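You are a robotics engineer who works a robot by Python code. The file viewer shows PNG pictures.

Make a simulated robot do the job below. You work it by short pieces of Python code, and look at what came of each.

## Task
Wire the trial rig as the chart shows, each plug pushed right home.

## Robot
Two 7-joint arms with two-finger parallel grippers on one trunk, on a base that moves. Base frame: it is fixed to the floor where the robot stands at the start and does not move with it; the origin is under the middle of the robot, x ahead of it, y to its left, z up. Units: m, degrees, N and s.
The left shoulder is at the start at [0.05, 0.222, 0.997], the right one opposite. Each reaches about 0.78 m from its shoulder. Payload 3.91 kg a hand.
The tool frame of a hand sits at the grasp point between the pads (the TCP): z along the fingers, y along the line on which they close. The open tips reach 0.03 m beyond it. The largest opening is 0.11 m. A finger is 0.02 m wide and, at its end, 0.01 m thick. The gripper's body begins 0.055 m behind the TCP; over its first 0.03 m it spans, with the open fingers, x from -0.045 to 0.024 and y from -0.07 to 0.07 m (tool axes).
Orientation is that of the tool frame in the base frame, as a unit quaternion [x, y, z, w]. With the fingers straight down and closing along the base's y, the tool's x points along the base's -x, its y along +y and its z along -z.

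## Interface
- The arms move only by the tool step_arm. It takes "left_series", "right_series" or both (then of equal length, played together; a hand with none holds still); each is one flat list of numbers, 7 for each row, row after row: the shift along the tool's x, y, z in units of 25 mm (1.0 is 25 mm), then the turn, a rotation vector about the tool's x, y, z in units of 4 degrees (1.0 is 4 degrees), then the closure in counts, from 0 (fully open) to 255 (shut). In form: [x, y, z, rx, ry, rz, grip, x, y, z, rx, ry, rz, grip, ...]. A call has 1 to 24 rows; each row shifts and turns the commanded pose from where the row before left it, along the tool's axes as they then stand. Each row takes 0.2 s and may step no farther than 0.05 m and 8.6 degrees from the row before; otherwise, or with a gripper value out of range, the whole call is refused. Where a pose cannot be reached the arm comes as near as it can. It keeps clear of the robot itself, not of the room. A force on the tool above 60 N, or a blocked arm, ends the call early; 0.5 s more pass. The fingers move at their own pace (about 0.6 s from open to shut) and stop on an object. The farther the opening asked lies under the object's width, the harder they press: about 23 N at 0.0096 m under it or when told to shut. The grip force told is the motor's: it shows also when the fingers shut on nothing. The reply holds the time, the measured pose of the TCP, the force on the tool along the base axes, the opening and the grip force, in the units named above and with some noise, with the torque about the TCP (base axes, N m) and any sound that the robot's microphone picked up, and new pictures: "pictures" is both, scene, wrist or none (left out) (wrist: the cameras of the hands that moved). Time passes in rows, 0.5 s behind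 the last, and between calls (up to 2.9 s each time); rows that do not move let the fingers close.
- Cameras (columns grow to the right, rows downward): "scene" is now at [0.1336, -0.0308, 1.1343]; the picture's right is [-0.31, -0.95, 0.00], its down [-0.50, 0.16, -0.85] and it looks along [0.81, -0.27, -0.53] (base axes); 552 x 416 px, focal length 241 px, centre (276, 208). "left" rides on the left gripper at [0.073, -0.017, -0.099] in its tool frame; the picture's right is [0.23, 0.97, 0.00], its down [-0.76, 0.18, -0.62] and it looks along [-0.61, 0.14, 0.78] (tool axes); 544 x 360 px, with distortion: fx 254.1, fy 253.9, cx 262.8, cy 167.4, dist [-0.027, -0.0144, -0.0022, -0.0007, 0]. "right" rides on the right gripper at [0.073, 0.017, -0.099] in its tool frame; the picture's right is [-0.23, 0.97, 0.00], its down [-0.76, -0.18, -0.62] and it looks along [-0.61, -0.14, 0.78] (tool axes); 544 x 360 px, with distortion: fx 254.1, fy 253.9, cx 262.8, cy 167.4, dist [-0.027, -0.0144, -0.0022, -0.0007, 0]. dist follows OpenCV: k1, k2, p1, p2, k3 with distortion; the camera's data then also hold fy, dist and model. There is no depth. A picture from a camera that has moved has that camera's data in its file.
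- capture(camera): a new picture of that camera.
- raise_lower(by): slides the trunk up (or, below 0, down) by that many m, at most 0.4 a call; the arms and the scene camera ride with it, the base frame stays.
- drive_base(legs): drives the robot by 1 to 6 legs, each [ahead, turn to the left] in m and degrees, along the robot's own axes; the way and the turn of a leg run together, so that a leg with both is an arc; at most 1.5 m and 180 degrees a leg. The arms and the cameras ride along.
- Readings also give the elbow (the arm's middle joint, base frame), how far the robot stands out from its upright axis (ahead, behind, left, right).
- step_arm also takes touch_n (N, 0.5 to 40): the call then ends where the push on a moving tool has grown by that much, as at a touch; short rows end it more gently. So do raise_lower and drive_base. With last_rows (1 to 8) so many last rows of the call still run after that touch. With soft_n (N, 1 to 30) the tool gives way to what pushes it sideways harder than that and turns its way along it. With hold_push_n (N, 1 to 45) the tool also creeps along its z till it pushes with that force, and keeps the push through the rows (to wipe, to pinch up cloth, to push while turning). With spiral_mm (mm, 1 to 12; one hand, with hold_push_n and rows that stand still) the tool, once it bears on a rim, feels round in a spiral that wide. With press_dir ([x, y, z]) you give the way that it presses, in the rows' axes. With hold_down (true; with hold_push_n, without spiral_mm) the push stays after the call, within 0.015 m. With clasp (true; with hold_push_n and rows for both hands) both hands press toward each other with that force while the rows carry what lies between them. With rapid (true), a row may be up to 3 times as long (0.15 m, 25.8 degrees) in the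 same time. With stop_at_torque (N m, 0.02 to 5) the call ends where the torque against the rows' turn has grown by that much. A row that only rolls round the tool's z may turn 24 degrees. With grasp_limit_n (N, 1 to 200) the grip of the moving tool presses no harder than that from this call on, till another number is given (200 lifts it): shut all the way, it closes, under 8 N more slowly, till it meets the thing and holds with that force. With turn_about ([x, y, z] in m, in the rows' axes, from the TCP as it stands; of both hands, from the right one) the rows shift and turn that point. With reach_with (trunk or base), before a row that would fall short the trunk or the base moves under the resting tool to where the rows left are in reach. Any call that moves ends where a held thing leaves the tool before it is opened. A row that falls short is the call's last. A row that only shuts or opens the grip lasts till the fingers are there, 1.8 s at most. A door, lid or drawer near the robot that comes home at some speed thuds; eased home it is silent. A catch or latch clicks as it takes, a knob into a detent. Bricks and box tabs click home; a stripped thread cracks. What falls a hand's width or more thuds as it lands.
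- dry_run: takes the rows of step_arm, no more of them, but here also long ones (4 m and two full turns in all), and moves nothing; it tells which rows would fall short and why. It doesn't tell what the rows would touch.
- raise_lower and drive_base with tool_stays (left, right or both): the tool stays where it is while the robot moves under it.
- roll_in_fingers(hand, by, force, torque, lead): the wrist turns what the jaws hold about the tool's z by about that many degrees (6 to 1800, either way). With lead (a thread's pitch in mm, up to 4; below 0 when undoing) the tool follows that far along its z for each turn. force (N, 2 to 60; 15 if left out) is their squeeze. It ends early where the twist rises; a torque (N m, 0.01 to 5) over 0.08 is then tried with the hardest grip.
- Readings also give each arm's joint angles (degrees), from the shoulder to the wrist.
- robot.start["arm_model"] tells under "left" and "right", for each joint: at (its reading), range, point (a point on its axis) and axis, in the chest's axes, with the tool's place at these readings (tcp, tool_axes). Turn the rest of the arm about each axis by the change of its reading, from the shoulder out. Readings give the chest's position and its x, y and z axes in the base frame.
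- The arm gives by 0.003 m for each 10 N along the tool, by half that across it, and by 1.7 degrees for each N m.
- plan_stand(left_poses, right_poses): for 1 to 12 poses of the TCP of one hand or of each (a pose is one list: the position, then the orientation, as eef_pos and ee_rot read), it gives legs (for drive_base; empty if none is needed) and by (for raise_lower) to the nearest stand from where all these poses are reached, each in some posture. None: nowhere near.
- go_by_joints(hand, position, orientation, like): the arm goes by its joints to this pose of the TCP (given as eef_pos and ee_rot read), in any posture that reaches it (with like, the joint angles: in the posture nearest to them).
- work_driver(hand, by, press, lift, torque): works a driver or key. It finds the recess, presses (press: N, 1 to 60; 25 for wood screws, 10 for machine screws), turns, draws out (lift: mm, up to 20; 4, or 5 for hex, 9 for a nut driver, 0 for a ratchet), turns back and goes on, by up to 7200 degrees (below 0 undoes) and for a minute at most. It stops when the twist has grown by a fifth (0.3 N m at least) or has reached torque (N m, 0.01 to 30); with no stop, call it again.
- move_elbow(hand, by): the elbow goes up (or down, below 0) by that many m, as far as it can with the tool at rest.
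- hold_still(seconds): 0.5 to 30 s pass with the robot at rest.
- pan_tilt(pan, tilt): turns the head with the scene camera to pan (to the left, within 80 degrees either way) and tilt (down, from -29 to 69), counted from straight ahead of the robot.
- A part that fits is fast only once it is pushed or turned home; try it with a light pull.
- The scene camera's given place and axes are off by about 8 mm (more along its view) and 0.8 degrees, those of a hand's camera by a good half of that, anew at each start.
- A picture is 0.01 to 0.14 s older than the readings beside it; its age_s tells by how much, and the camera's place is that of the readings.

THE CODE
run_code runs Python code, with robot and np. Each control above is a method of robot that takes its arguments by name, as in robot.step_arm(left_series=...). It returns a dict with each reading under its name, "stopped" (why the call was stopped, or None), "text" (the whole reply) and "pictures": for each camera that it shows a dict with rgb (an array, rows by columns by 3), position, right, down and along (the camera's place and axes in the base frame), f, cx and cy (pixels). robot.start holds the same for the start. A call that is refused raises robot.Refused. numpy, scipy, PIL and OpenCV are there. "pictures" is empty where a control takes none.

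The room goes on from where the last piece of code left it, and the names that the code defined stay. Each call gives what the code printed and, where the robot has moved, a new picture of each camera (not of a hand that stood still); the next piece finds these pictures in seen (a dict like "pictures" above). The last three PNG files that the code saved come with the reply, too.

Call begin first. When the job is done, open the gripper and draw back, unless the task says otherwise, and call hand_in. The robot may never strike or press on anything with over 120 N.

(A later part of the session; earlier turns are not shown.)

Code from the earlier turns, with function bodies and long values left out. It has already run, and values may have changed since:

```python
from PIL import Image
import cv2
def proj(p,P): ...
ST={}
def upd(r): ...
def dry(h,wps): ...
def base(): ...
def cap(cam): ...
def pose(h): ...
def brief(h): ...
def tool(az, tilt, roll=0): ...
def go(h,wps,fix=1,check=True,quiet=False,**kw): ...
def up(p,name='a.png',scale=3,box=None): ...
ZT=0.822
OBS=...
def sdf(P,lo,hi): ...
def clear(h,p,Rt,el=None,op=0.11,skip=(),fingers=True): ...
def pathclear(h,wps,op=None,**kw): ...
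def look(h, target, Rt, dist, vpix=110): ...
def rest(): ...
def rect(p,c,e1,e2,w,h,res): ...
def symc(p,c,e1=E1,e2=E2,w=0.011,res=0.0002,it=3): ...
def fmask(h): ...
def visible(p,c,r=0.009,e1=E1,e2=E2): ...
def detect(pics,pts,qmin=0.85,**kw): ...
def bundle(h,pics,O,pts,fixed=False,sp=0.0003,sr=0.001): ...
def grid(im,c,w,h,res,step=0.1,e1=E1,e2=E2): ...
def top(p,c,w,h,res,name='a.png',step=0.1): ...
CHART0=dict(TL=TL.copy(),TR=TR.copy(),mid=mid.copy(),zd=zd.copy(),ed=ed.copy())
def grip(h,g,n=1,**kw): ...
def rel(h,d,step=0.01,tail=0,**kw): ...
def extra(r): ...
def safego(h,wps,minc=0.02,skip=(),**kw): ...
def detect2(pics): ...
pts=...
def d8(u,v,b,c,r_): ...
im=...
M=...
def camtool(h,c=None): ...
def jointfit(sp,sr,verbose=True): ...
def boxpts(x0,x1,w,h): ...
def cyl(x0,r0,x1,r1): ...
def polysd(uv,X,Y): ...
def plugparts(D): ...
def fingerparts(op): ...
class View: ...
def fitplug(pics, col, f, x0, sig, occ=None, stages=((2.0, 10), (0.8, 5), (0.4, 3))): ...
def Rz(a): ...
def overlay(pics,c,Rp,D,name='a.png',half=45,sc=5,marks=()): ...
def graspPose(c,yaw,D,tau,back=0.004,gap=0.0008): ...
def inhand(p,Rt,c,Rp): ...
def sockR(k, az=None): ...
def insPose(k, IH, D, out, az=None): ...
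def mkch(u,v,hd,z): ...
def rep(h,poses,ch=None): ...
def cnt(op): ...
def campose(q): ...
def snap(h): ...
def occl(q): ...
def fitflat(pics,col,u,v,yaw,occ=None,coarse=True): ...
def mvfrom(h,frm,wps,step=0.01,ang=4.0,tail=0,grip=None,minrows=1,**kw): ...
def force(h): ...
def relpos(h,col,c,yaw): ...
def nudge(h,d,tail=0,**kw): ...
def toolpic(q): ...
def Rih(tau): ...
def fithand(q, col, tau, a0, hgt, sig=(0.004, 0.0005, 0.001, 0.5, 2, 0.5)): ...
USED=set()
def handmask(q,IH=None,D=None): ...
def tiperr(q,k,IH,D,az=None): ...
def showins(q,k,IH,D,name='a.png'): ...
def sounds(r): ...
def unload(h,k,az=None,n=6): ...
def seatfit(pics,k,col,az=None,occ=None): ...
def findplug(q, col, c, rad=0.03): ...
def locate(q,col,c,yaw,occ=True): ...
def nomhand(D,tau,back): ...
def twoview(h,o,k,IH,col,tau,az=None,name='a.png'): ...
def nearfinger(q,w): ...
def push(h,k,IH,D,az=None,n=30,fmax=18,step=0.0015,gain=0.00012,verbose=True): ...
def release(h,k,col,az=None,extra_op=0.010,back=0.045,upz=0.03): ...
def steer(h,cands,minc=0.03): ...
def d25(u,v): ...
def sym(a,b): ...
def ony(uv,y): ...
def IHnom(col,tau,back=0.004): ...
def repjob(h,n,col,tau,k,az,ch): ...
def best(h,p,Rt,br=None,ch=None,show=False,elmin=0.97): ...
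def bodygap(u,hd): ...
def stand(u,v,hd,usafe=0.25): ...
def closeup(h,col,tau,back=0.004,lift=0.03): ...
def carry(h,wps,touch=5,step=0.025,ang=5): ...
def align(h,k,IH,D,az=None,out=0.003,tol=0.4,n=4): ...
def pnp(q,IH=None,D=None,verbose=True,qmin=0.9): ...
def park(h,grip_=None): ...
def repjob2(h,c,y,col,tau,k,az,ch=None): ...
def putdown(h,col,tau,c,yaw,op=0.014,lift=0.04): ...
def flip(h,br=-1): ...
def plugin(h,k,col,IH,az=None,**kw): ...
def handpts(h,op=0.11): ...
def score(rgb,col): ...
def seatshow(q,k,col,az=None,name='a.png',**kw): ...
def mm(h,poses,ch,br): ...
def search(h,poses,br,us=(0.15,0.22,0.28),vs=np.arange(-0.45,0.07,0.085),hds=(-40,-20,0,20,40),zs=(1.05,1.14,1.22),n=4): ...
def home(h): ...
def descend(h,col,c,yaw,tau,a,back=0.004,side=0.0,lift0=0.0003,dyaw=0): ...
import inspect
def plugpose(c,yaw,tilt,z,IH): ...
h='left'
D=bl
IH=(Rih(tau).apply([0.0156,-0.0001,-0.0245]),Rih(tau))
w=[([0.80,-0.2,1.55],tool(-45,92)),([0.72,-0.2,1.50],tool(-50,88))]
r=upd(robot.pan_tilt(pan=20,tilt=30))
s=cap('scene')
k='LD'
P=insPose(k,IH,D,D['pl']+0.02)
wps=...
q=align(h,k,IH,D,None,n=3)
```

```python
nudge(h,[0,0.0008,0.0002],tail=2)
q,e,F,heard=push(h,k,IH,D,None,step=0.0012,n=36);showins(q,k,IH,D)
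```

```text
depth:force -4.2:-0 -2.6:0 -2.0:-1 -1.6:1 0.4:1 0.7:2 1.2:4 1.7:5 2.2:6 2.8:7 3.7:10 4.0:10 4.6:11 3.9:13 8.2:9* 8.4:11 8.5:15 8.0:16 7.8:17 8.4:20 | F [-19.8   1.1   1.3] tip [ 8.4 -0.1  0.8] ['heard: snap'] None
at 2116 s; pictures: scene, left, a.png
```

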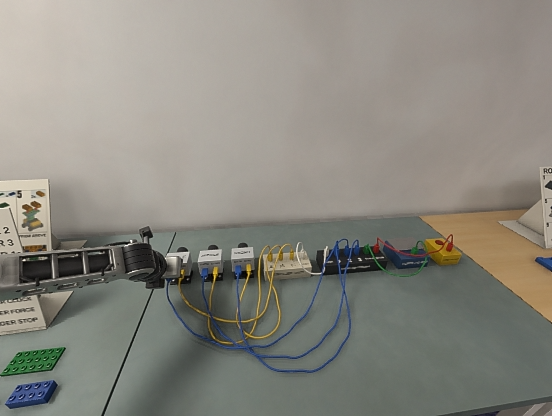

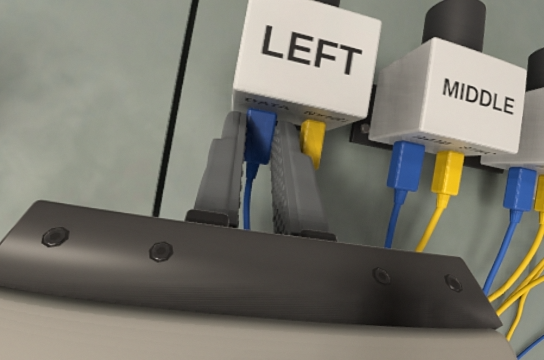

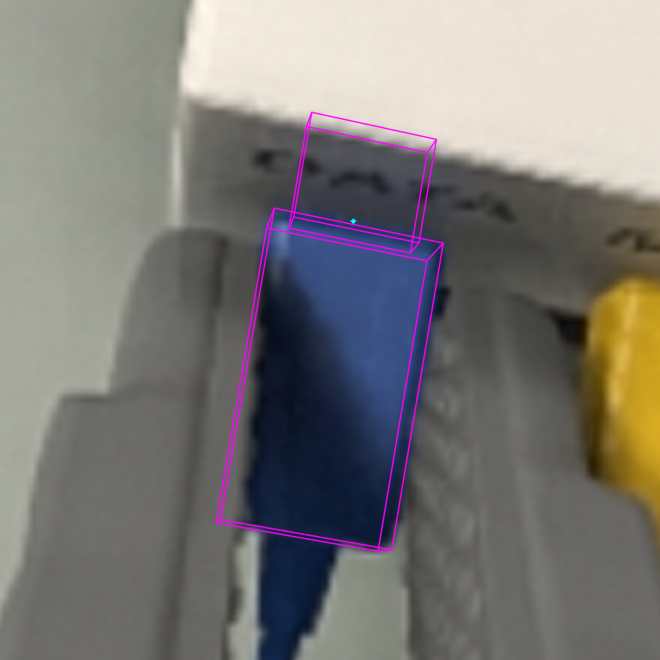

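```python
q=release(h,k,'blue',None,extra_op=0.007)
overlay([q],*seatfit([q],k,'blue',None,occ=[occl(q)]),sc=5)
for kk,cc in(('LS','yellow'),('MD','blue'),('MS','yellow')): seatfit([q],kk,cc,None,occ=[occl(q)])
print(sorted(USED),len(USED))
```

```text
unloaded [-2.7  0.8 -1.7]
pnp: no sockets
LD gap mm 0.91 [0.5 0.3] [ 8.2 -0.3  0.1] e 0.11
LS gap mm 0.50 [0.6 0.5] [14.   0.4  0.3] e 0.149
MD gap mm 1.36 [1.8 2. ] [-0.7 -0.2 -0.5] e 0.157
MS gap mm 1.25 [2.4 2.5] [ 4.1  0.1 -0.2] e 0.192
['LD', 'LS', 'MD', 'MS', 'RD', 'RS', 'fp', 'r1', 'r2', 'r3', 'rCLK', 'rF', 'rS', 'sr', 'tA', 'tB', 'tC', 'tCLK'] 18
at 2122 s; pictures: scene, left, a.png
```

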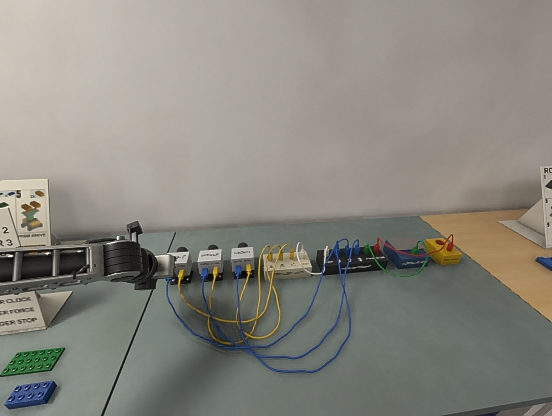

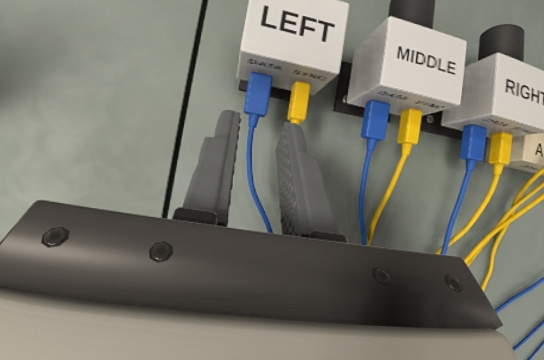

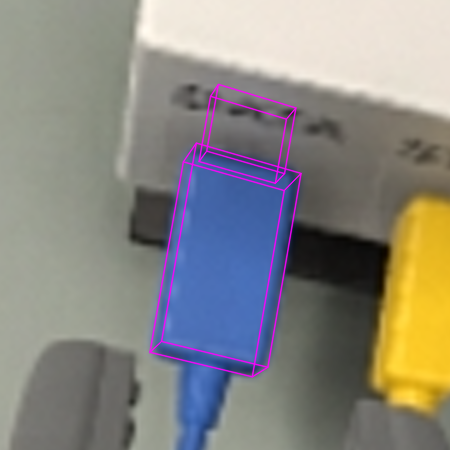

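```python
p0,R0=pose(h);carry(h,[(p0+[-0.03,0.0,0.08],R0)],touch=4)
grip(h,0,1)
Rt=tool(-8,50);p=look(h,np.array([0.76,0.03,ZT]),Rt,0.40,vpix=105);print(p)
safego(h,[(p,Rt)],fix=0)
q=snap(h);up(q,'a.png',2)
r=upd(robot.pan_tilt(pan=75,tilt=25));s=cap('scene');up(s,'b.png',2)
```

```text
[0.6217 0.07   1.0619]
left t 2128.7 p [0.6211 0.0697 1.0628] z [ 0.759 -0.107 -0.643] x [ 0.637 -0.086  0.766] F [ 0.7 -0.1 -0.1] M [0.02 0.04 0.01] open 0.1098 gf 0.0 J [  59   45  -74  142   20 -114  -86] elb [0.603 0.345 1.129] stopped None
at 2130 s; pictures: scene, left, a.png, b.png
```

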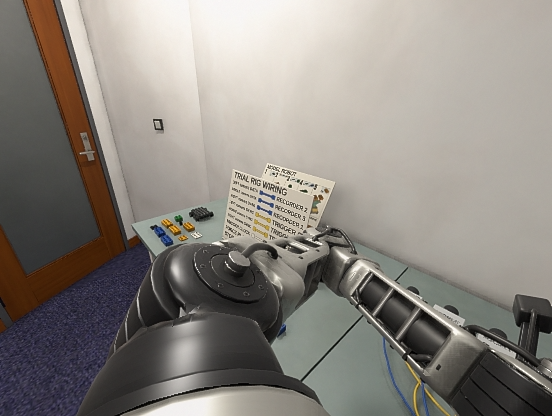

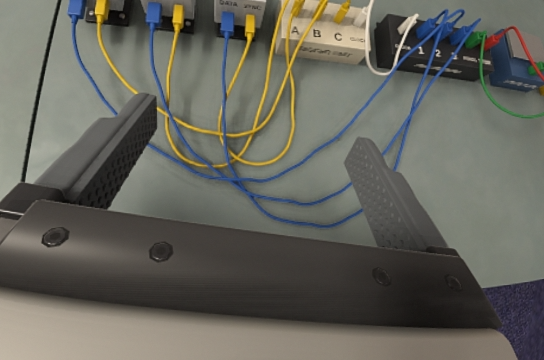

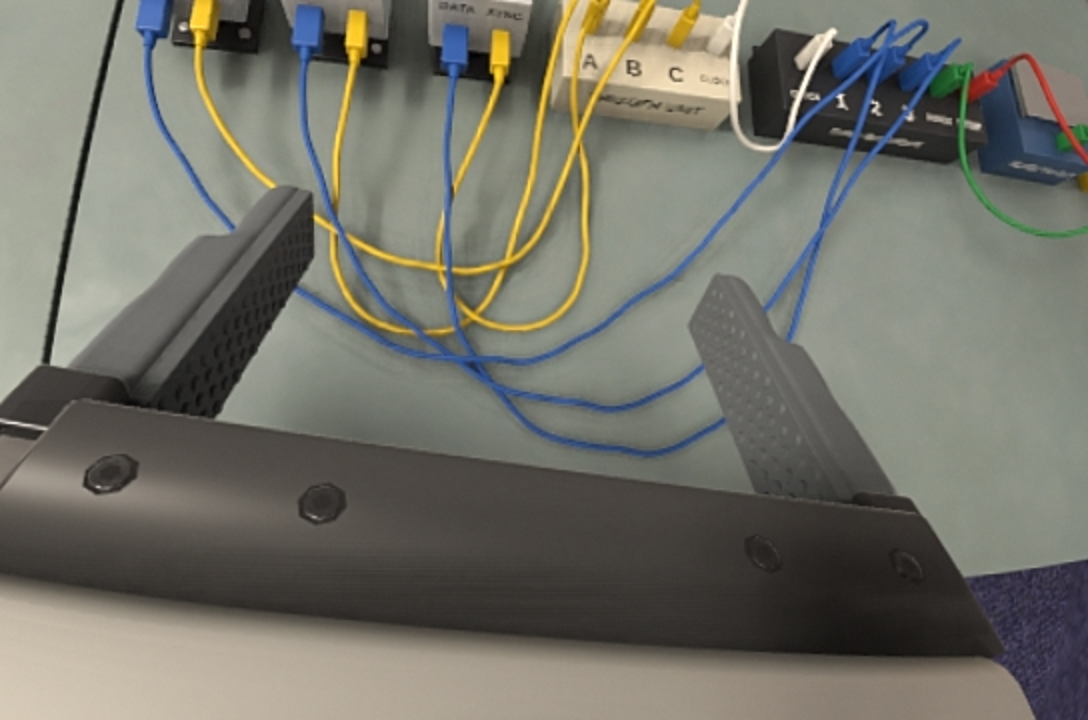

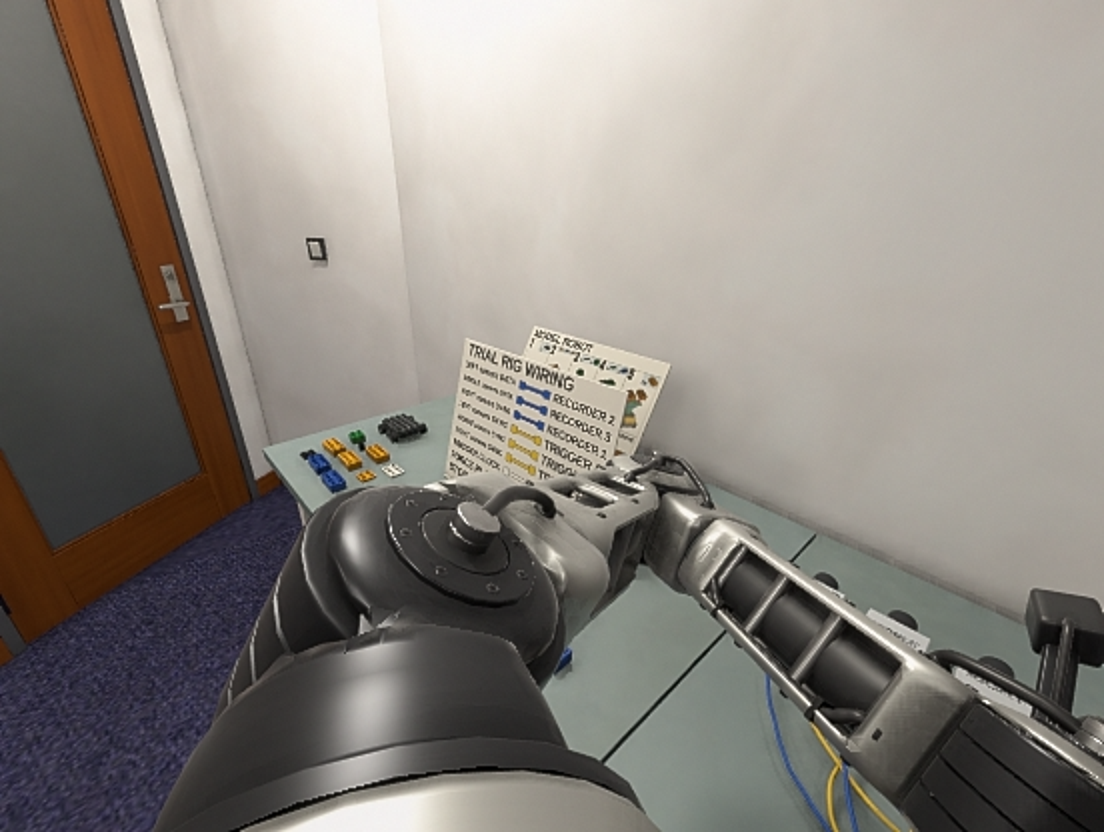

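```python
home('left')
r=upd(robot.pan_tilt(pan=25,tilt=45));s=cap('scene')
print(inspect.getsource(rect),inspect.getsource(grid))
top(s,[0.72,0.03,ZT+0.002],0.8,0.52,0.0008,'a.png',step=0.05)
print(OBS['chart'],CHART0['parked'][0])
```

```text
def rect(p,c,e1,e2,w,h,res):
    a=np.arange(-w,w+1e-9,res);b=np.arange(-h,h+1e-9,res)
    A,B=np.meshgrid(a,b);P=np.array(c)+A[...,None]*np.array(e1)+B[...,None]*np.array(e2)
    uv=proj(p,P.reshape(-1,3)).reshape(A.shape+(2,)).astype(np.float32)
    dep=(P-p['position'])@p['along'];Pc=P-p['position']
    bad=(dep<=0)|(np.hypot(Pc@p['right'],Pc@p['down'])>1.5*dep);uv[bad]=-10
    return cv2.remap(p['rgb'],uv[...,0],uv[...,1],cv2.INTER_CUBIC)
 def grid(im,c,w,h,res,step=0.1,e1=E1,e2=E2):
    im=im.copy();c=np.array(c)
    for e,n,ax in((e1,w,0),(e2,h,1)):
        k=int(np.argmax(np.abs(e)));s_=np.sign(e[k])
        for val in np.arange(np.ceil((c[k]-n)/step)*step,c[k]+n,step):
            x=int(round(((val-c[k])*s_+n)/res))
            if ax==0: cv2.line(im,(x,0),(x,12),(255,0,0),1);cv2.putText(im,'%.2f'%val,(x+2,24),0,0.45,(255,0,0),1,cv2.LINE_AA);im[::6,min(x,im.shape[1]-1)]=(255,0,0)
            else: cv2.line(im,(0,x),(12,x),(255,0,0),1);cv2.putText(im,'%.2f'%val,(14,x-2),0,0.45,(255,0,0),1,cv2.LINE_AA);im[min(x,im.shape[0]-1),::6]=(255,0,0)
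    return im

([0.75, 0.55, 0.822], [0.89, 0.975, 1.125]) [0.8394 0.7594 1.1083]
at 2134 s; pictures: scene, left
```

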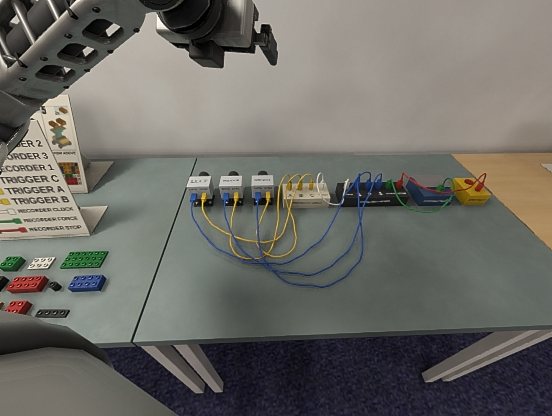

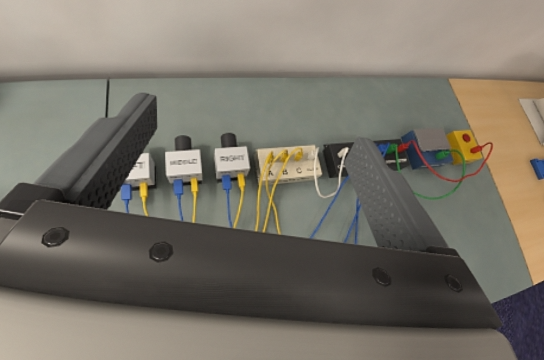

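```python
top(s,[0.72,0.03,ZT+0.002],0.42,0.27,0.0008,'a.png',step=0.05)
s0=robot.start['pictures']['scene'];up(s0,'b.png',2)
```

```text
at 2134 s; pictures: a.png, b.png
```

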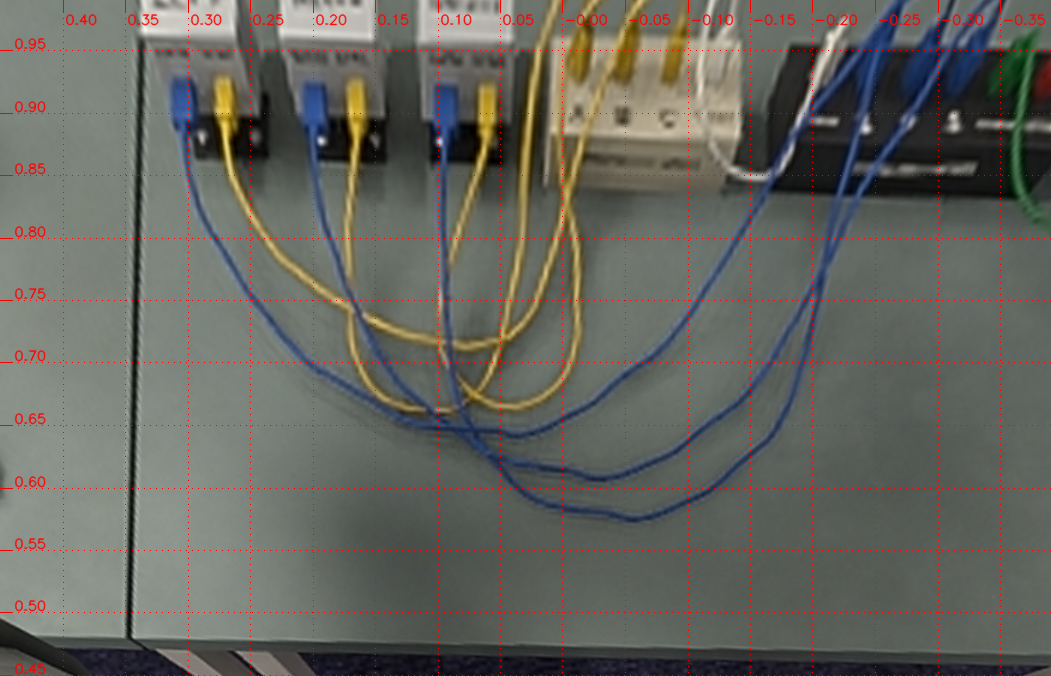

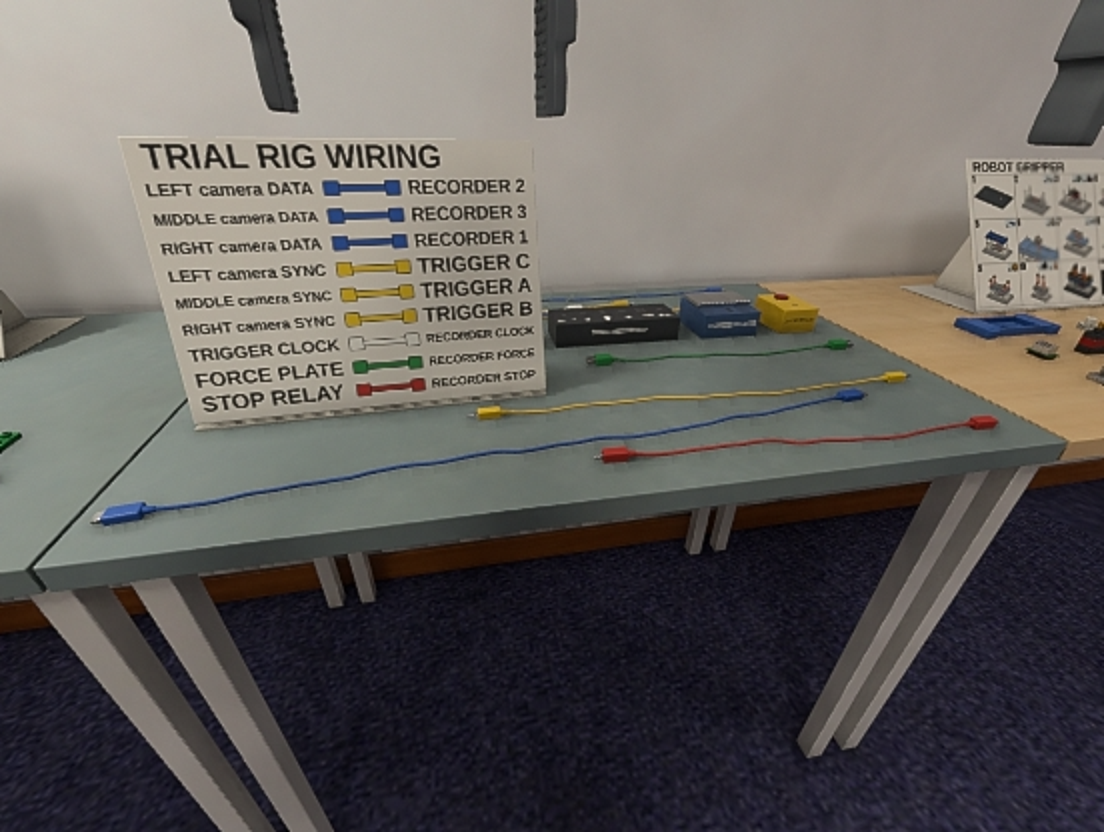

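```python
pg,Rg=CHART0['grasp'];pp,Rp=CHART0['parked']
for st in [(0.10,-0.05,-25,1.24),(0.15,-0.05,-25,1.24),(0.12,-0.1,-10,1.24),(0.12,-0.12,0,1.24),(0.12,0.0,-25,1.24),(0.05,-0.1,0,1.24)]:
    print(st)
    for du in(-0.25,-0.14,-0.03):
        b=best('left',pg+[du,0,0],Rp,1,mkch(*st));print('   ',du,None if b is None else (b[0].round().astype(int),round(b[2]),b[1].round(2),round(b[3],3)))
brief('left');print(ST['trunk travel left (down, up)'])
```

```text
(0.1, -0.05, -25, 1.24)
    -0.25 (array([ 121,   82, -114,  120,  -63,   88,  -24]), 24, array([0.41, 0.37, 1.26]), np.float64(0.328))
    -0.14 (array([ 113,   68, -112,   92,  -61,   89,  -40]), 26, array([0.46, 0.32, 1.28]), np.float64(0.437))
    -0.03 (array([ 111,   46, -125,   51,  -47,   92,  -63]), 22, array([0.51, 0.23, 1.31]), np.float64(0.547))
(0.15, -0.05, -25, 1.24)
    -0.25 (array([ 25,  77,  -9, 131, -69, 100, -11]), 13, array([0.45, 0.37, 1.19]), np.float64(0.279))
    -0.14 (array([ 124,   74, -121,  105,  -61,   86,  -34]), 26, array([0.49, 0.35, 1.29]), np.float64(0.387))
    -0.03 (array([ 112,   58, -115,   72,  -57,   90,  -51]), 25, array([0.54, 0.28, 1.3 ]), np.float64(0.497))
(0.12, -0.1, -10, 1.24)
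    -0.25 (array([ 113,   66, -109,  112,  -60,   86,  -33]), 29, array([0.38, 0.35, 1.29]), np.float64(0.359))
    -0.14 (array([ 115,   49, -119,   82,  -52,   85,  -51]), 28, array([0.44, 0.29, 1.32]), np.float64(0.469))
    -0.03 (array([ 104,   22, -130,   28,  -37,   98,  -76]), 17, array([0.5 , 0.16, 1.29]), np.float64(0.578))
(0.12, -0.12, 0, 1.24)
    -0.25 (array([ 112,   52, -110,  103,  -57,   84,  -41]), 31, array([0.36, 0.32, 1.31]), np.float64(0.397))
    -0.14 (array([ 111,   33, -119,   69,  -47,   87,  -60]), 28, array([0.42, 0.25, 1.32]), np.float64(0.506))
    -0.03 None
(0.12, 0.0, -25, 1.24)
    -0.25 (array([ 70,  72, -57, 123, -70,  94,  -9]), 21, array([0.47, 0.39, 1.21]), np.float64(0.313))
    -0.14 (array([ 110,   64, -107,   96,  -61,   86,  -31]), 29, array([0.5 , 0.35, 1.29]), np.float64(0.421))
    -0.03 (array([ 109,   46, -117,   59,  -52,   89,  -53]), 26, array([0.54, 0.27, 1.3 ]), np.float64(0.529))
(0.05, -0.1, 0, 1.24)
    -0.25 (array([ 111,   39, -113,   83,  -52,   85,  -49]), 30, array([0.33, 0.29, 1.32]), np.float64(0.466))
    -0.14 (array([ 104,   12, -127,   30,  -37,   97,  -74]), 18, array([0.39, 0.17, 1.3 ]), np.float64(0.576))
    -0.03 None
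left t 2133.9 p [0.7411 0.1053 1.27  ] z [ 0.832 -0.241 -0.499] x [ 0.478 -0.143  0.866] F [-0.1  1.   0. ] M [-0.01  0.01 -0.01] open 0.1098 gf 0.1 J [  81   60  -51  127   47  -96 -118] elb [0.597 0.403 1.224] stopped None
[-0.481, 0.001]
at 2134 s; pictures: none, as the robot has not moved
```

```python
flip('left',1);brief('left');brief('right')
stand(0.237,0.582,-25,usafe=0.15)
r=upd(robot.pan_tilt(pan=38,tilt=30));s=cap('scene');up(s,'a.png',2)
zd=CHART0['zd'];ed=CHART0['ed']
for n in('TL','TR'): print(n,proj(s,CHART0[n]+pp-pg)[0]*2)
```

```text
[  91.   60.  -68.  121. -140.   88.   68.] [0.599 0.401 1.251] 23.0 0.323
left t 2139.3 p [0.7774 0.0897 1.2715] z [ 0.881 -0.211 -0.423] x [ 0.412 -0.098  0.906] F [-0.1 -0.2  0.7] M [-0.    0.03 -0.01] open 0.1098 gf 0.0 J [  97   61  -75  121 -138   86   70] elb [0.594 0.407 1.262] stopped None
left t 2139.3 p [0.7774 0.0897 1.2715] z [ 0.881 -0.211 -0.423] x [ 0.412 -0.098  0.906] F [-0.1 -0.2  0.7] M [-0.    0.03 -0.01] open 0.1098 gf 0.0 J [  97   61  -75  121 -138   86   70] elb [0.594 0.407 1.262] stopped None
right t 2139.3 p [ 0.481  -0.3837  1.26  ] z [ 0.666 -0.557 -0.496] x [ 0.384 -0.315  0.868] F [ 0.  -0.2  0.1] M [ 0.02 -0.02  0.02] open 0.0703 gf 0.0 J [  99   66  -74  128   50  -87 -111] elb [ 0.124 -0.427  1.269] stopped None
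last leg 0.094 took 1.6
stand [  0.243   0.576 -23.2  ] chest [0.239 0.576 1.241] []
TL [350.9635 380.2023]
TR [692.8099 418.9451]
at 2151 s; pictures: scene, right, left, a.png
```

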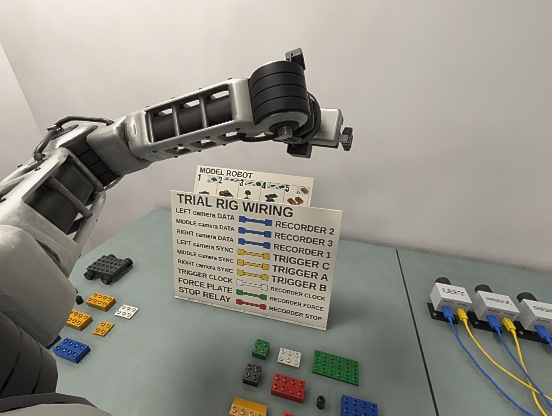

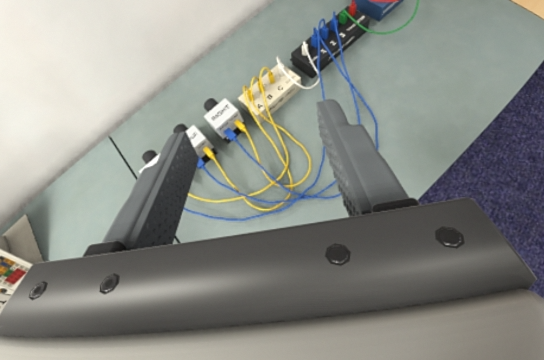

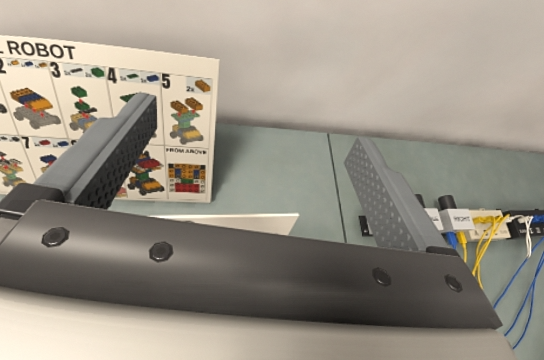

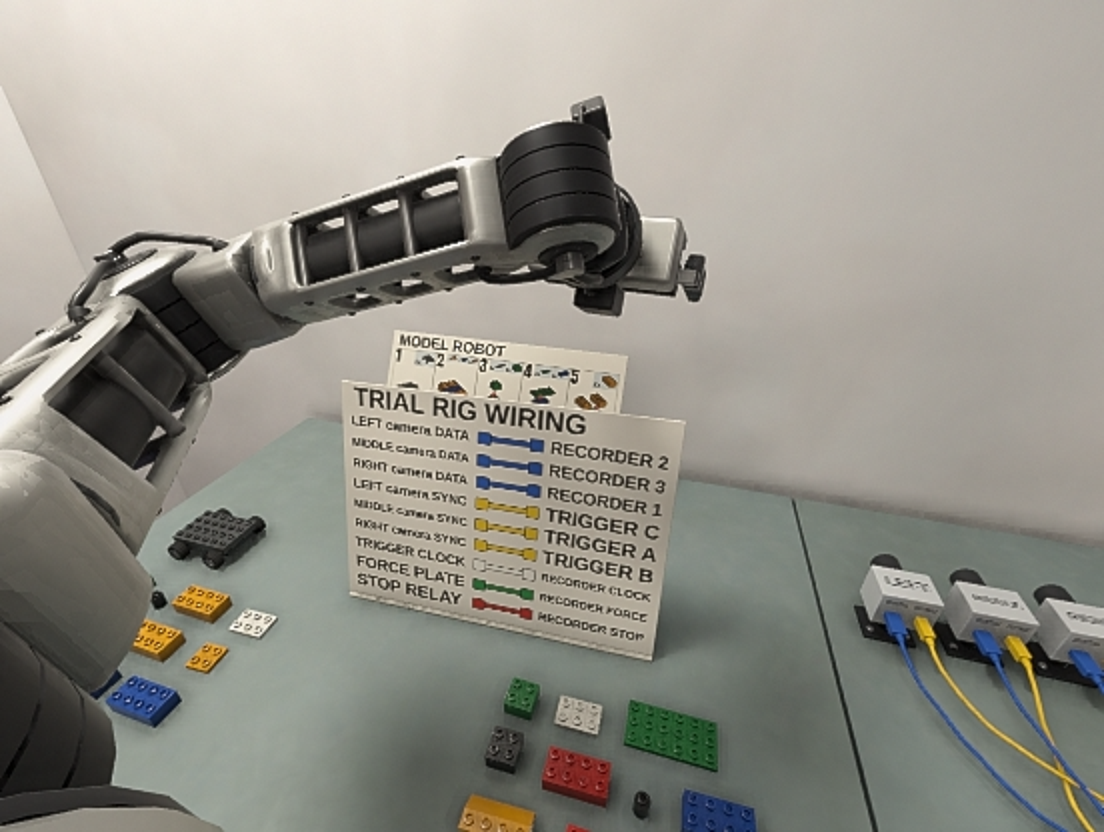

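```python
h='left';grip(h,130,1)
wps=[(pp+[0.0,0,0.12],tool(-30,10)),(pp-0.065*zd,Rp)]
print(dry(h,wps+[(pp,Rp)]),pathclear(h,wps,op=0.054))
safego(h,wps,fix=0,touch_n=5)
q=snap(h);im=cv2.resize(q['rgb'],None,fx=2,fy=2,interpolation=cv2.INTER_CUBIC)
M=Rp*Rg.inv()
pts=[pp+M.apply(CHART0['TL']*t+CHART0['TR']*(1-t)-pg) for t in np.linspace(0,0.6,13)]
for u_ in proj(q,np.array(pts)): cv2.circle(im,(int(u_[0]*2+0.5),int(u_[1]*2+0.5)),2,(255,0,0),-1)
Image.fromarray(im).save('a.png')
```

```text
every row is in reach (np.float64(0.0081), 'chart')
Traceback (most recent call last):
  File "code218", line 5, in <module>
    safego(h,wps,fix=0,touch_n=5)
    ~~~~~~^^^^^^^^^^^^^^^^^^^^^^^
  File "code37", line 5, in safego
    if c[0]<min(minc,c0[0]-0.001): raise RuntimeError('clearance %s start %s'%(c,c0))
                                   ^^^^^^^^^^^^^^^^^^^^^^^^^^^^^^^^^^^^^^^^^^^^^^^^^^
RuntimeError: clearance (np.float64(0.0081), 'chart') start (np.float64(0.1241), 'chart')
at 2152 s; pictures: scene, left
```

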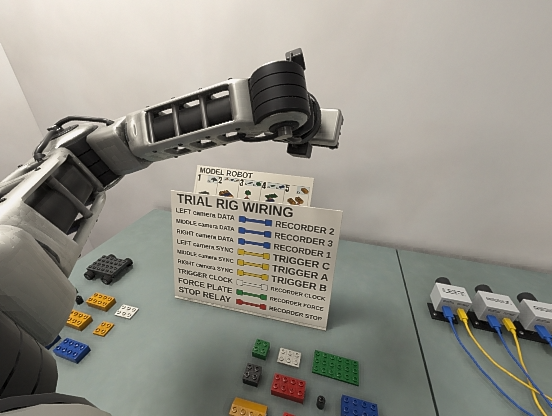

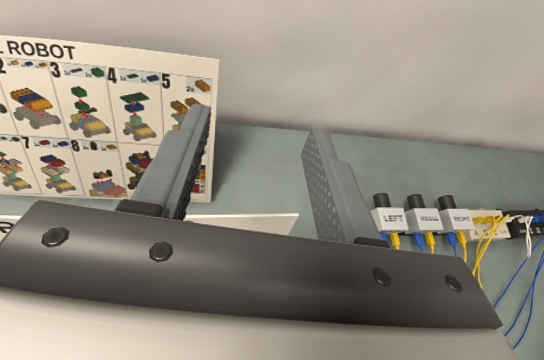

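```python
wps=[(pp+[0.0,0,0.13],tool(-30,10)),(pp-0.08*zd,Rp)]
safego(h,wps,fix=0,touch_n=5)
def chartcheck(q,pp,Rp,name='a.png'):
    im=cv2.resize(q['rgb'],None,fx=2,fy=2,interpolation=cv2.INTER_CUBIC);M=Rp*Rg.inv()
    pts=[pp+M.apply(CHART0['TL']*t+CHART0['TR']*(1-t)-pg) for t in np.linspace(0,0.7,15)]
    for u_ in proj(q,np.array(pts)): cv2.circle(im,(int(u_[0]*2+0.5),int(u_[1]*2+0.5)),2,(255,0,0),-1)
    Image.fromarray(im).save(name)
q=snap(h);chartcheck(q,pp,Rp)
```

```text
left t 2160.3 p [0.8623 0.7603 1.185 ] z [-0.248 -0.249 -0.936] x [ 0.087 -0.968  0.234] F [0.5 0.4 1. ] M [0.03 0.   0.02] open 0.054 gf 0.0 J [ 99  50 -79  47 -78 115 -60] elb [0.643 0.879 1.28 ] stopped None
at 2160 s; pictures: scene, left, a.png
```

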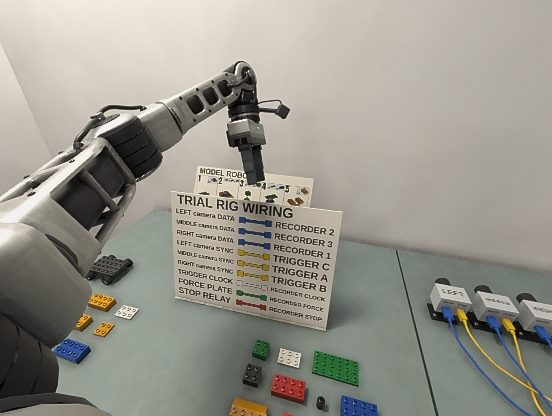

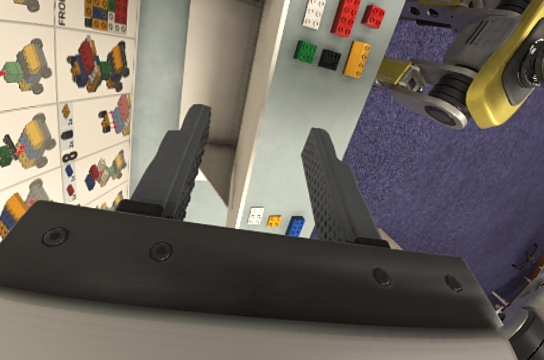

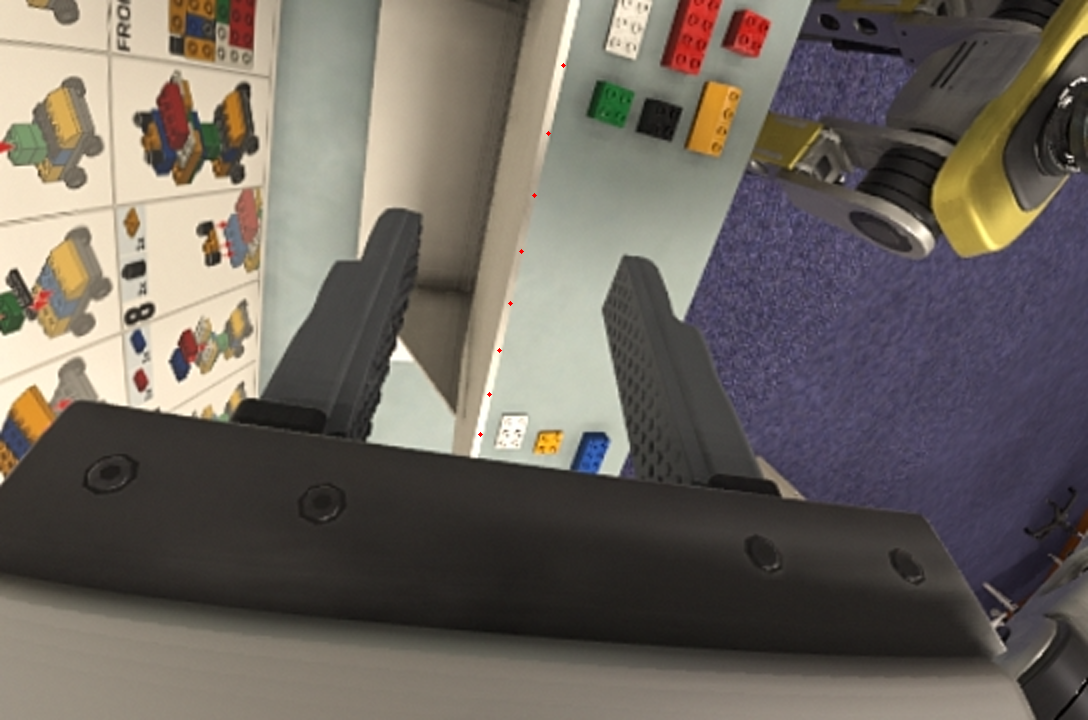

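```python
r=go(h,[(pp-0.04*zd,Rp),(pp,Rp)],step=0.01,touch_n=3,tail=1)
assert not r['stopped']
q=snap(h);chartcheck(q,pp,Rp);print(q['tcp'][0],force(h).round(1))
grip(h,200,1);grip(h,255,2);brief(h)
upd(robot.hold_still(seconds=0.5));q0=snap(h);PG=q0['tcp'];print(PG[0])
w=[(PG[0]+[0,0,0.01],PG[1]),(PG[0]+[-0.02,0,0.065],PG[1])];print(dry(h,w))
r=mvfrom(h,PG,w,step=0.006,tail=2);print(r['stopped'],sounds(r));brief(h)
```

```text
left t 2164.9 p [0.8394 0.7608 1.1062] z [-0.251 -0.246 -0.936] x [ 0.079 -0.969  0.234] F [-0.5  0.5  0.2] M [-0.02 -0.   -0.01] open 0.054 gf 0.0 J [ 91  59 -83  64 -73 104 -56] elb [0.626 0.922 1.244] stopped None
[0.8397 0.7598 1.1069] [-0.5  0.5  0.2]
left t 2166.3 p [0.8391 0.7609 1.1064] z [-0.253 -0.244 -0.936] x [ 0.082 -0.97   0.231] F [-1.7 -0.1  0.3] M [0.04 0.03 0.06] open 0.0027 gf 23.1 J [ 91  59 -83  64 -73 104 -56] elb [0.626 0.922 1.244] stopped None
[0.8393 0.7601 1.1067]
every row is in reach
None []
left t 2169.7 p [0.8205 0.76   1.1712] z [-0.25  -0.245 -0.937] x [ 0.079 -0.969  0.233] F [-0.2  0.1 -2.1] M [-0.02 -0.06  0.01] open 0.0027 gf 22.9 J [ 98  61 -80  68 -72 111 -50] elb [0.619 0.93  1.266] stopped None
at 2170 s; pictures: scene, left, a.png
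```

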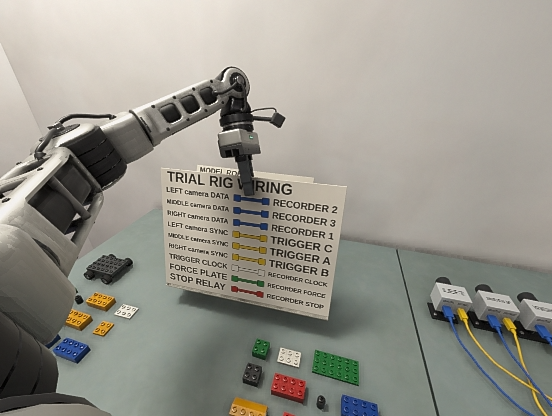

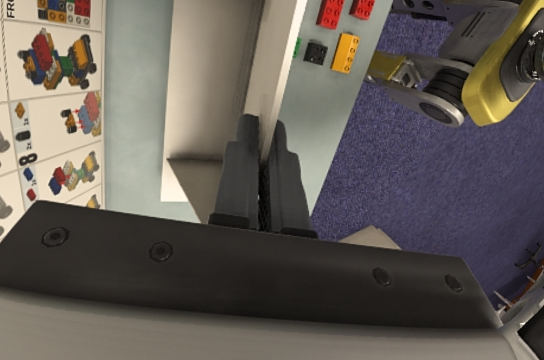

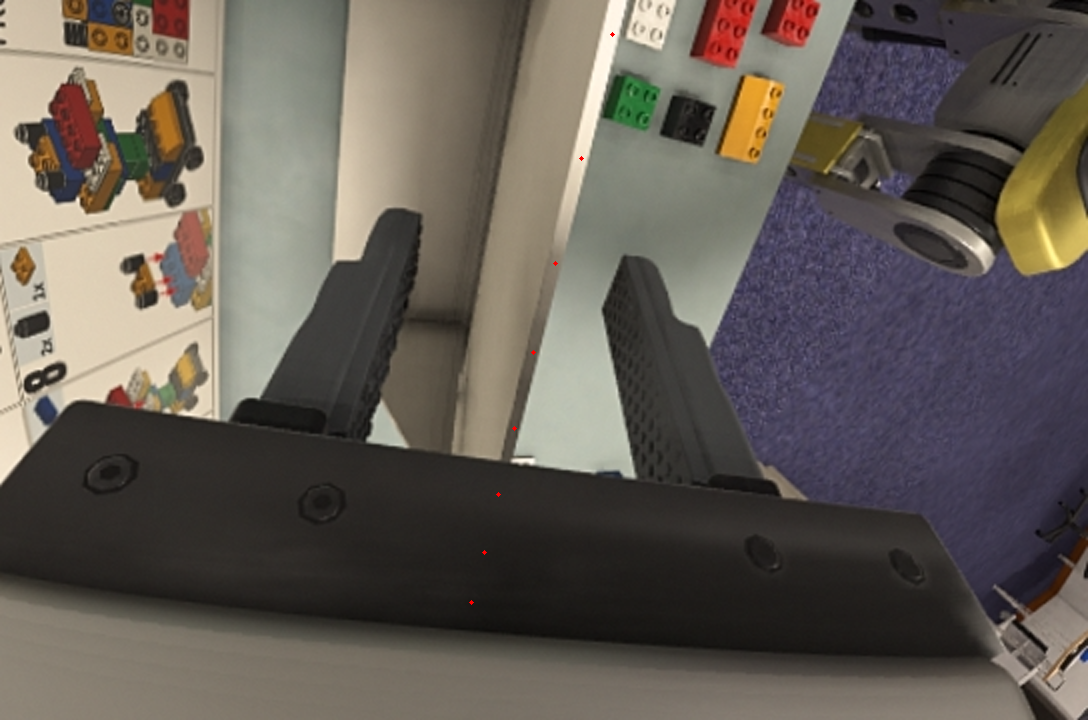

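```python
r=upd(robot.drive_base(legs=[[-0.14,0]]));print(r['stopped'],sounds(r),base())
b=base();p0,R0=pose(h);tgt=np.array([b[0]+0.45,b[1]+0.13,p0[2]])
print(dry(h,[(tgt,R0)]));carry(h,[(tgt,R0)],touch=3);brief(h)
```

```text
None [] [  0.1117   0.6291 -23.1   ]
every row is in reach
left t 2178.0 p [0.5616 0.7605 1.1716] z [-0.249 -0.245 -0.937] x [ 0.082 -0.969  0.232] F [-0.4  0.8 -2.8] M [-0.03 -0.11 -0.01] open 0.0027 gf 23.0 J [ 96  72 -76 107 -62 103 -23] elb [0.451 1.031 1.257] stopped None
at 2178 s; pictures: scene, right, left
```

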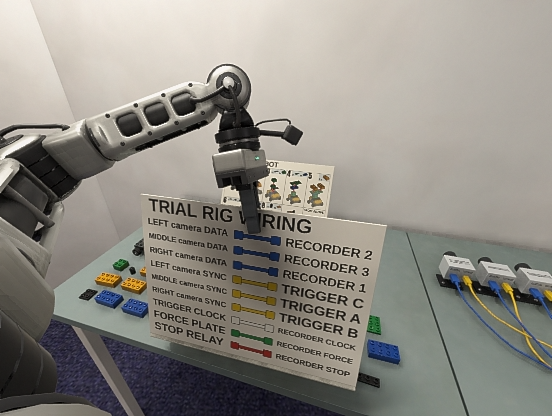

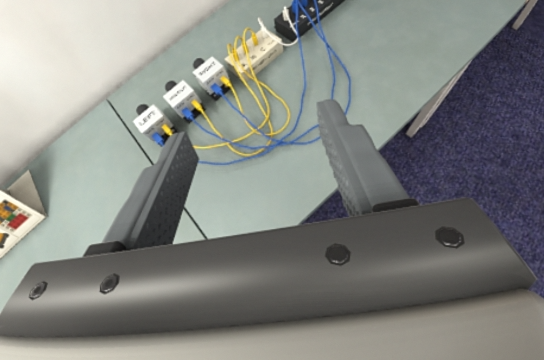

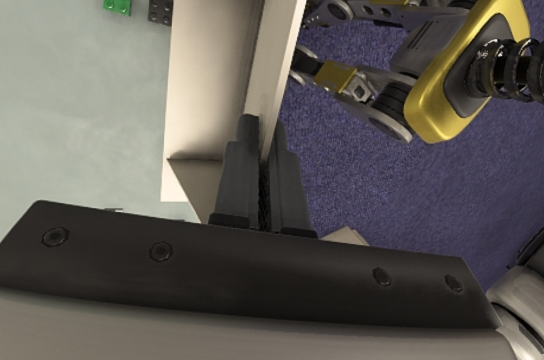

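```python
b=base();qa=snap(h)
r=upd(robot.drive_base(legs=[[0,float(-90-b[2])],[float(b[1]+0.02),0]],touch_n=6));print(r['stopped'],sounds(r),base())
if not r['stopped']:
    r=upd(robot.drive_base(legs=[[0,float(-22-base()[2])]],touch_n=6));print(r['stopped'],sounds(r),base())
brief(h);qb=snap(h)
Image.fromarray(np.hstack([qa['rgb'],qb['rgb']])).save('a.png')
```

```text
None [] [  0.1253  -0.0209 -88.8   ]
None [] [  0.1247  -0.0219 -22.6   ]
left t 2210.3 p [0.5754 0.1121 1.1716] z [-0.246 -0.248 -0.937] x [ 0.093 -0.968  0.232] F [ 0.7 -0.5 -2.9] M [ 0.01 -0.05  0.  ] open 0.0027 gf 22.9 J [ 96  72 -76 106 -62 103 -23] elb [0.465 0.381 1.258] stopped None
at 2210 s; pictures: scene, right, left, a.png
```

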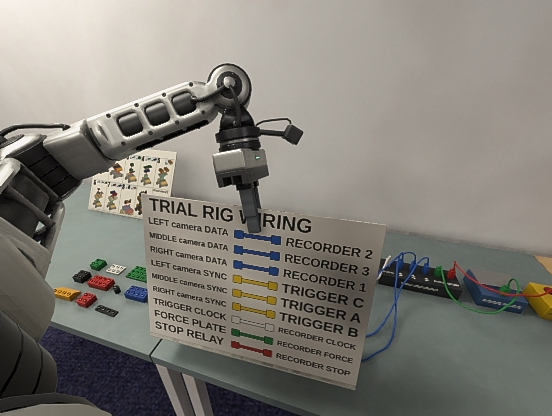

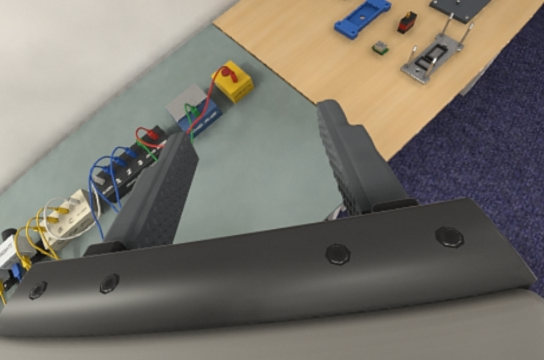

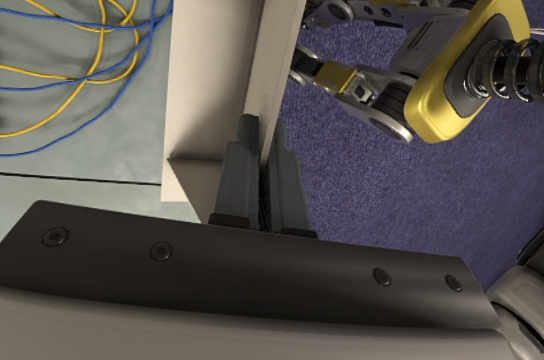

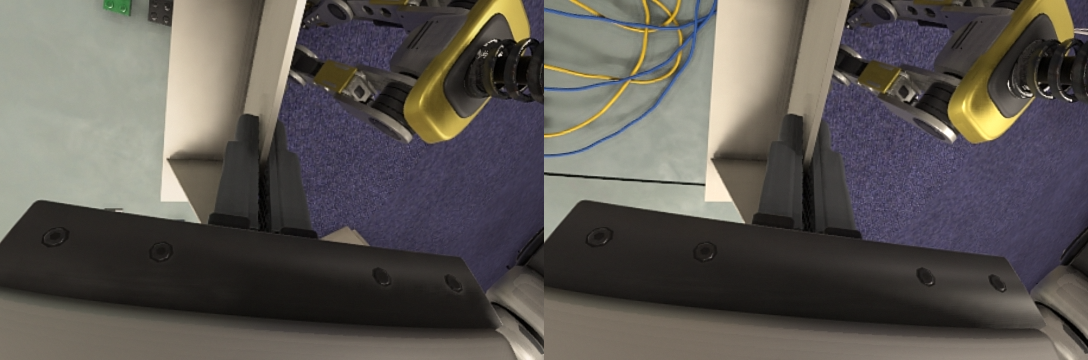

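```python
grip('right',0,1)
Rt=tool(62,55);p=look('right',np.array([0.72,0.03,ZT]),Rt,0.52,vpix=105);print(p,dry('right',[(p,Rt)]))
OBS['chart']=([0.40,-0.14,0.822],[0.82,0.33,1.19]);print(pathclear('right',[(p,Rt)]))
safego('right',[(p,Rt)],fix=0)
S0=np.array([0.512,pg[1],PG[0][2]]);RS=PG[1]
w=[(S0+[0,0,0.06],RS),(S0+[0,0,0.008],RS)];print(dry(h,w+[(S0,RS),(S0+[0.23,0,0],RS)]))
carry(h,w,touch=3,step=0.012);brief(h)
w_=snap('right');up(w_,'a.png',2)
```

```text
[ 0.643  -0.1822  1.1515] right hand would fall short: row 4, 5 (row 4: joint 7 at its end (1 is at the shoulder); short by 0.035 m and 9.0 degrees; another posture of the arm reaches the last pose; with reach_with the robot looks for a place from which the rows are in reach)
(np.float64(-0.0135), 'chart')
Traceback (most recent call last):
  File "code223", line 5, in <module>
    safego('right',[(p,Rt)],fix=0)
    ~~~~~~^^^^^^^^^^^^^^^^^^^^^^^^
  File "code37", line 5, in safego
    if c[0]<min(minc,c0[0]-0.001): raise RuntimeError('clearance %s start %s'%(c,c0))
                                   ^^^^^^^^^^^^^^^^^^^^^^^^^^^^^^^^^^^^^^^^^^^^^^^^^^
RuntimeError: clearance (np.float64(-0.0135), 'chart') start (np.float64(0.2406), 'chart')
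at 2211 s; pictures: scene, right
```

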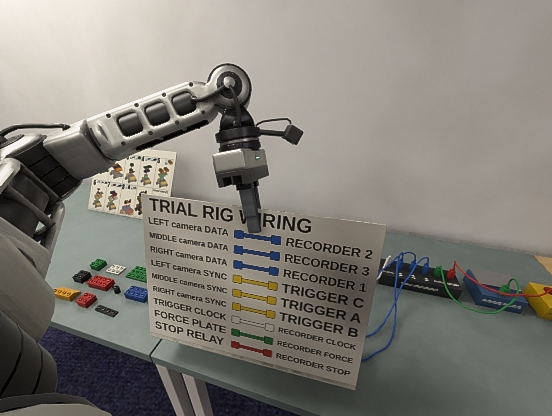

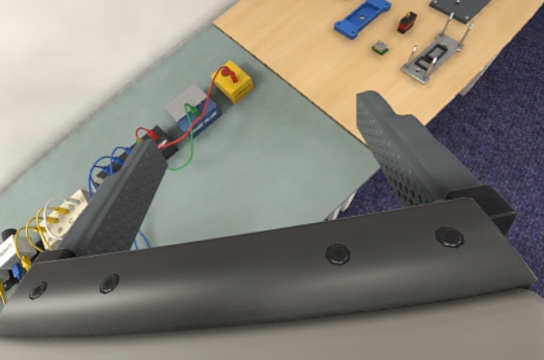

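```python
cands=[]
for azz in(15,30,45):
  for tl in(50,65,80):
    for ro in(45,70,90):
      for dist in(0.42,0.5):
        Rt=tool(azz,tl,ro);p=look('right',np.array([0.74,0.0,ZT]),Rt,dist,vpix=80)
        b=best('right',p,Rt,-1);cl=clear('right',p,Rt,op=0.11);cam=p+Rt.apply([0.073,0.017,-0.099])
        if b is not None and b[3]<0.57 and b[2]>15 and cl[0]>0.05: cands.append((round(cam[0],3),azz,tl,ro,dist,p.round(3),cam.round(3),round(b[2]),cl))
cands.sort(key=lambda t:-t[0])
for c_ in cands[:6]: print(c_)
```

```text
(np.float64(0.614), 45, 50, 70, 0.5, array([ 0.611, -0.262,  1.07 ]), array([ 0.614, -0.364,  1.141]), 40, (np.float64(0.0582), 'chart'))
(np.float64(0.586), 45, 50, 90, 0.5, array([ 0.595, -0.276,  1.045]), array([ 0.586, -0.389,  1.096]), 51, (np.float64(0.0842), 'chart'))
(np.float64(0.567), 45, 65, 45, 0.5, array([ 0.574, -0.279,  1.025]), array([ 0.567, -0.376,  1.103]), 16, (np.float64(0.0721), 'chart'))
(np.float64(0.564), 45, 65, 70, 0.5, array([ 0.572, -0.301,  0.991]), array([ 0.564, -0.414,  1.04 ]), 17, (np.float64(0.0983), 'table'))
(np.float64(0.545), 45, 65, 90, 0.5, array([ 0.562, -0.31 ,  0.961]), array([ 0.545, -0.43 ,  0.987]), 25, (np.float64(0.068), 'table'))
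(np.float64(0.525), 45, 80, 45, 0.5, array([ 0.544, -0.309,  0.937]), array([ 0.525, -0.418,  0.993]), 35, (np.float64(0.058), 'table'))
at 2211 s; pictures: none, as the robot has not moved
```

```python
Rt=tool(52,48,85);p=look('right',np.array([0.74,0.0,ZT]),Rt,0.52,vpix=80);print(p,dry('right',[(p,Rt)]),pathclear('right',[(p,Rt)]))
safego('right',[(p,Rt)],fix=0)
S0=np.array([0.512,pg[1],PG[0][2]]);RS=PG[1]
w=[(S0+[0,0,0.06],RS),(S0+[0,0,0.008],RS)];print(dry(h,w+[(S0,RS),(S0+[0.23,0,0],RS)]))
carry(h,w,touch=3,step=0.012);brief(h)
w_=snap('right');up(w_,'a.png',2)
```

```text
[ 0.6357 -0.2973  1.0735] every row is in reach (np.float64(0.0977), 'chart')
right t 2213.7 p [ 0.6349 -0.2982  1.0747] z [ 0.458  0.586 -0.668] x [ 0.821 -0.567  0.066] F [-0.5 -0.4  0. ] M [-0.02  0.03  0.02] open 0.1103 gf 0.1 J [  72   31  -67   74  102  -60 -138] elb [ 0.267 -0.469  1.169] stopped None
every row is in reach
left t 2219.1 p [0.5126 0.0791 1.1148] z [-0.255 -0.241 -0.937] x [ 0.084 -0.97   0.226] F [-0.5 -0.6 -3.8] M [-0.01 -0.11  0.02] open 0.0027 gf 23.0 J [ 88  75 -78 124 -66  90 -13] elb [0.456 0.39  1.244] stopped None
at 2219 s; pictures: scene, right, left, a.png
```

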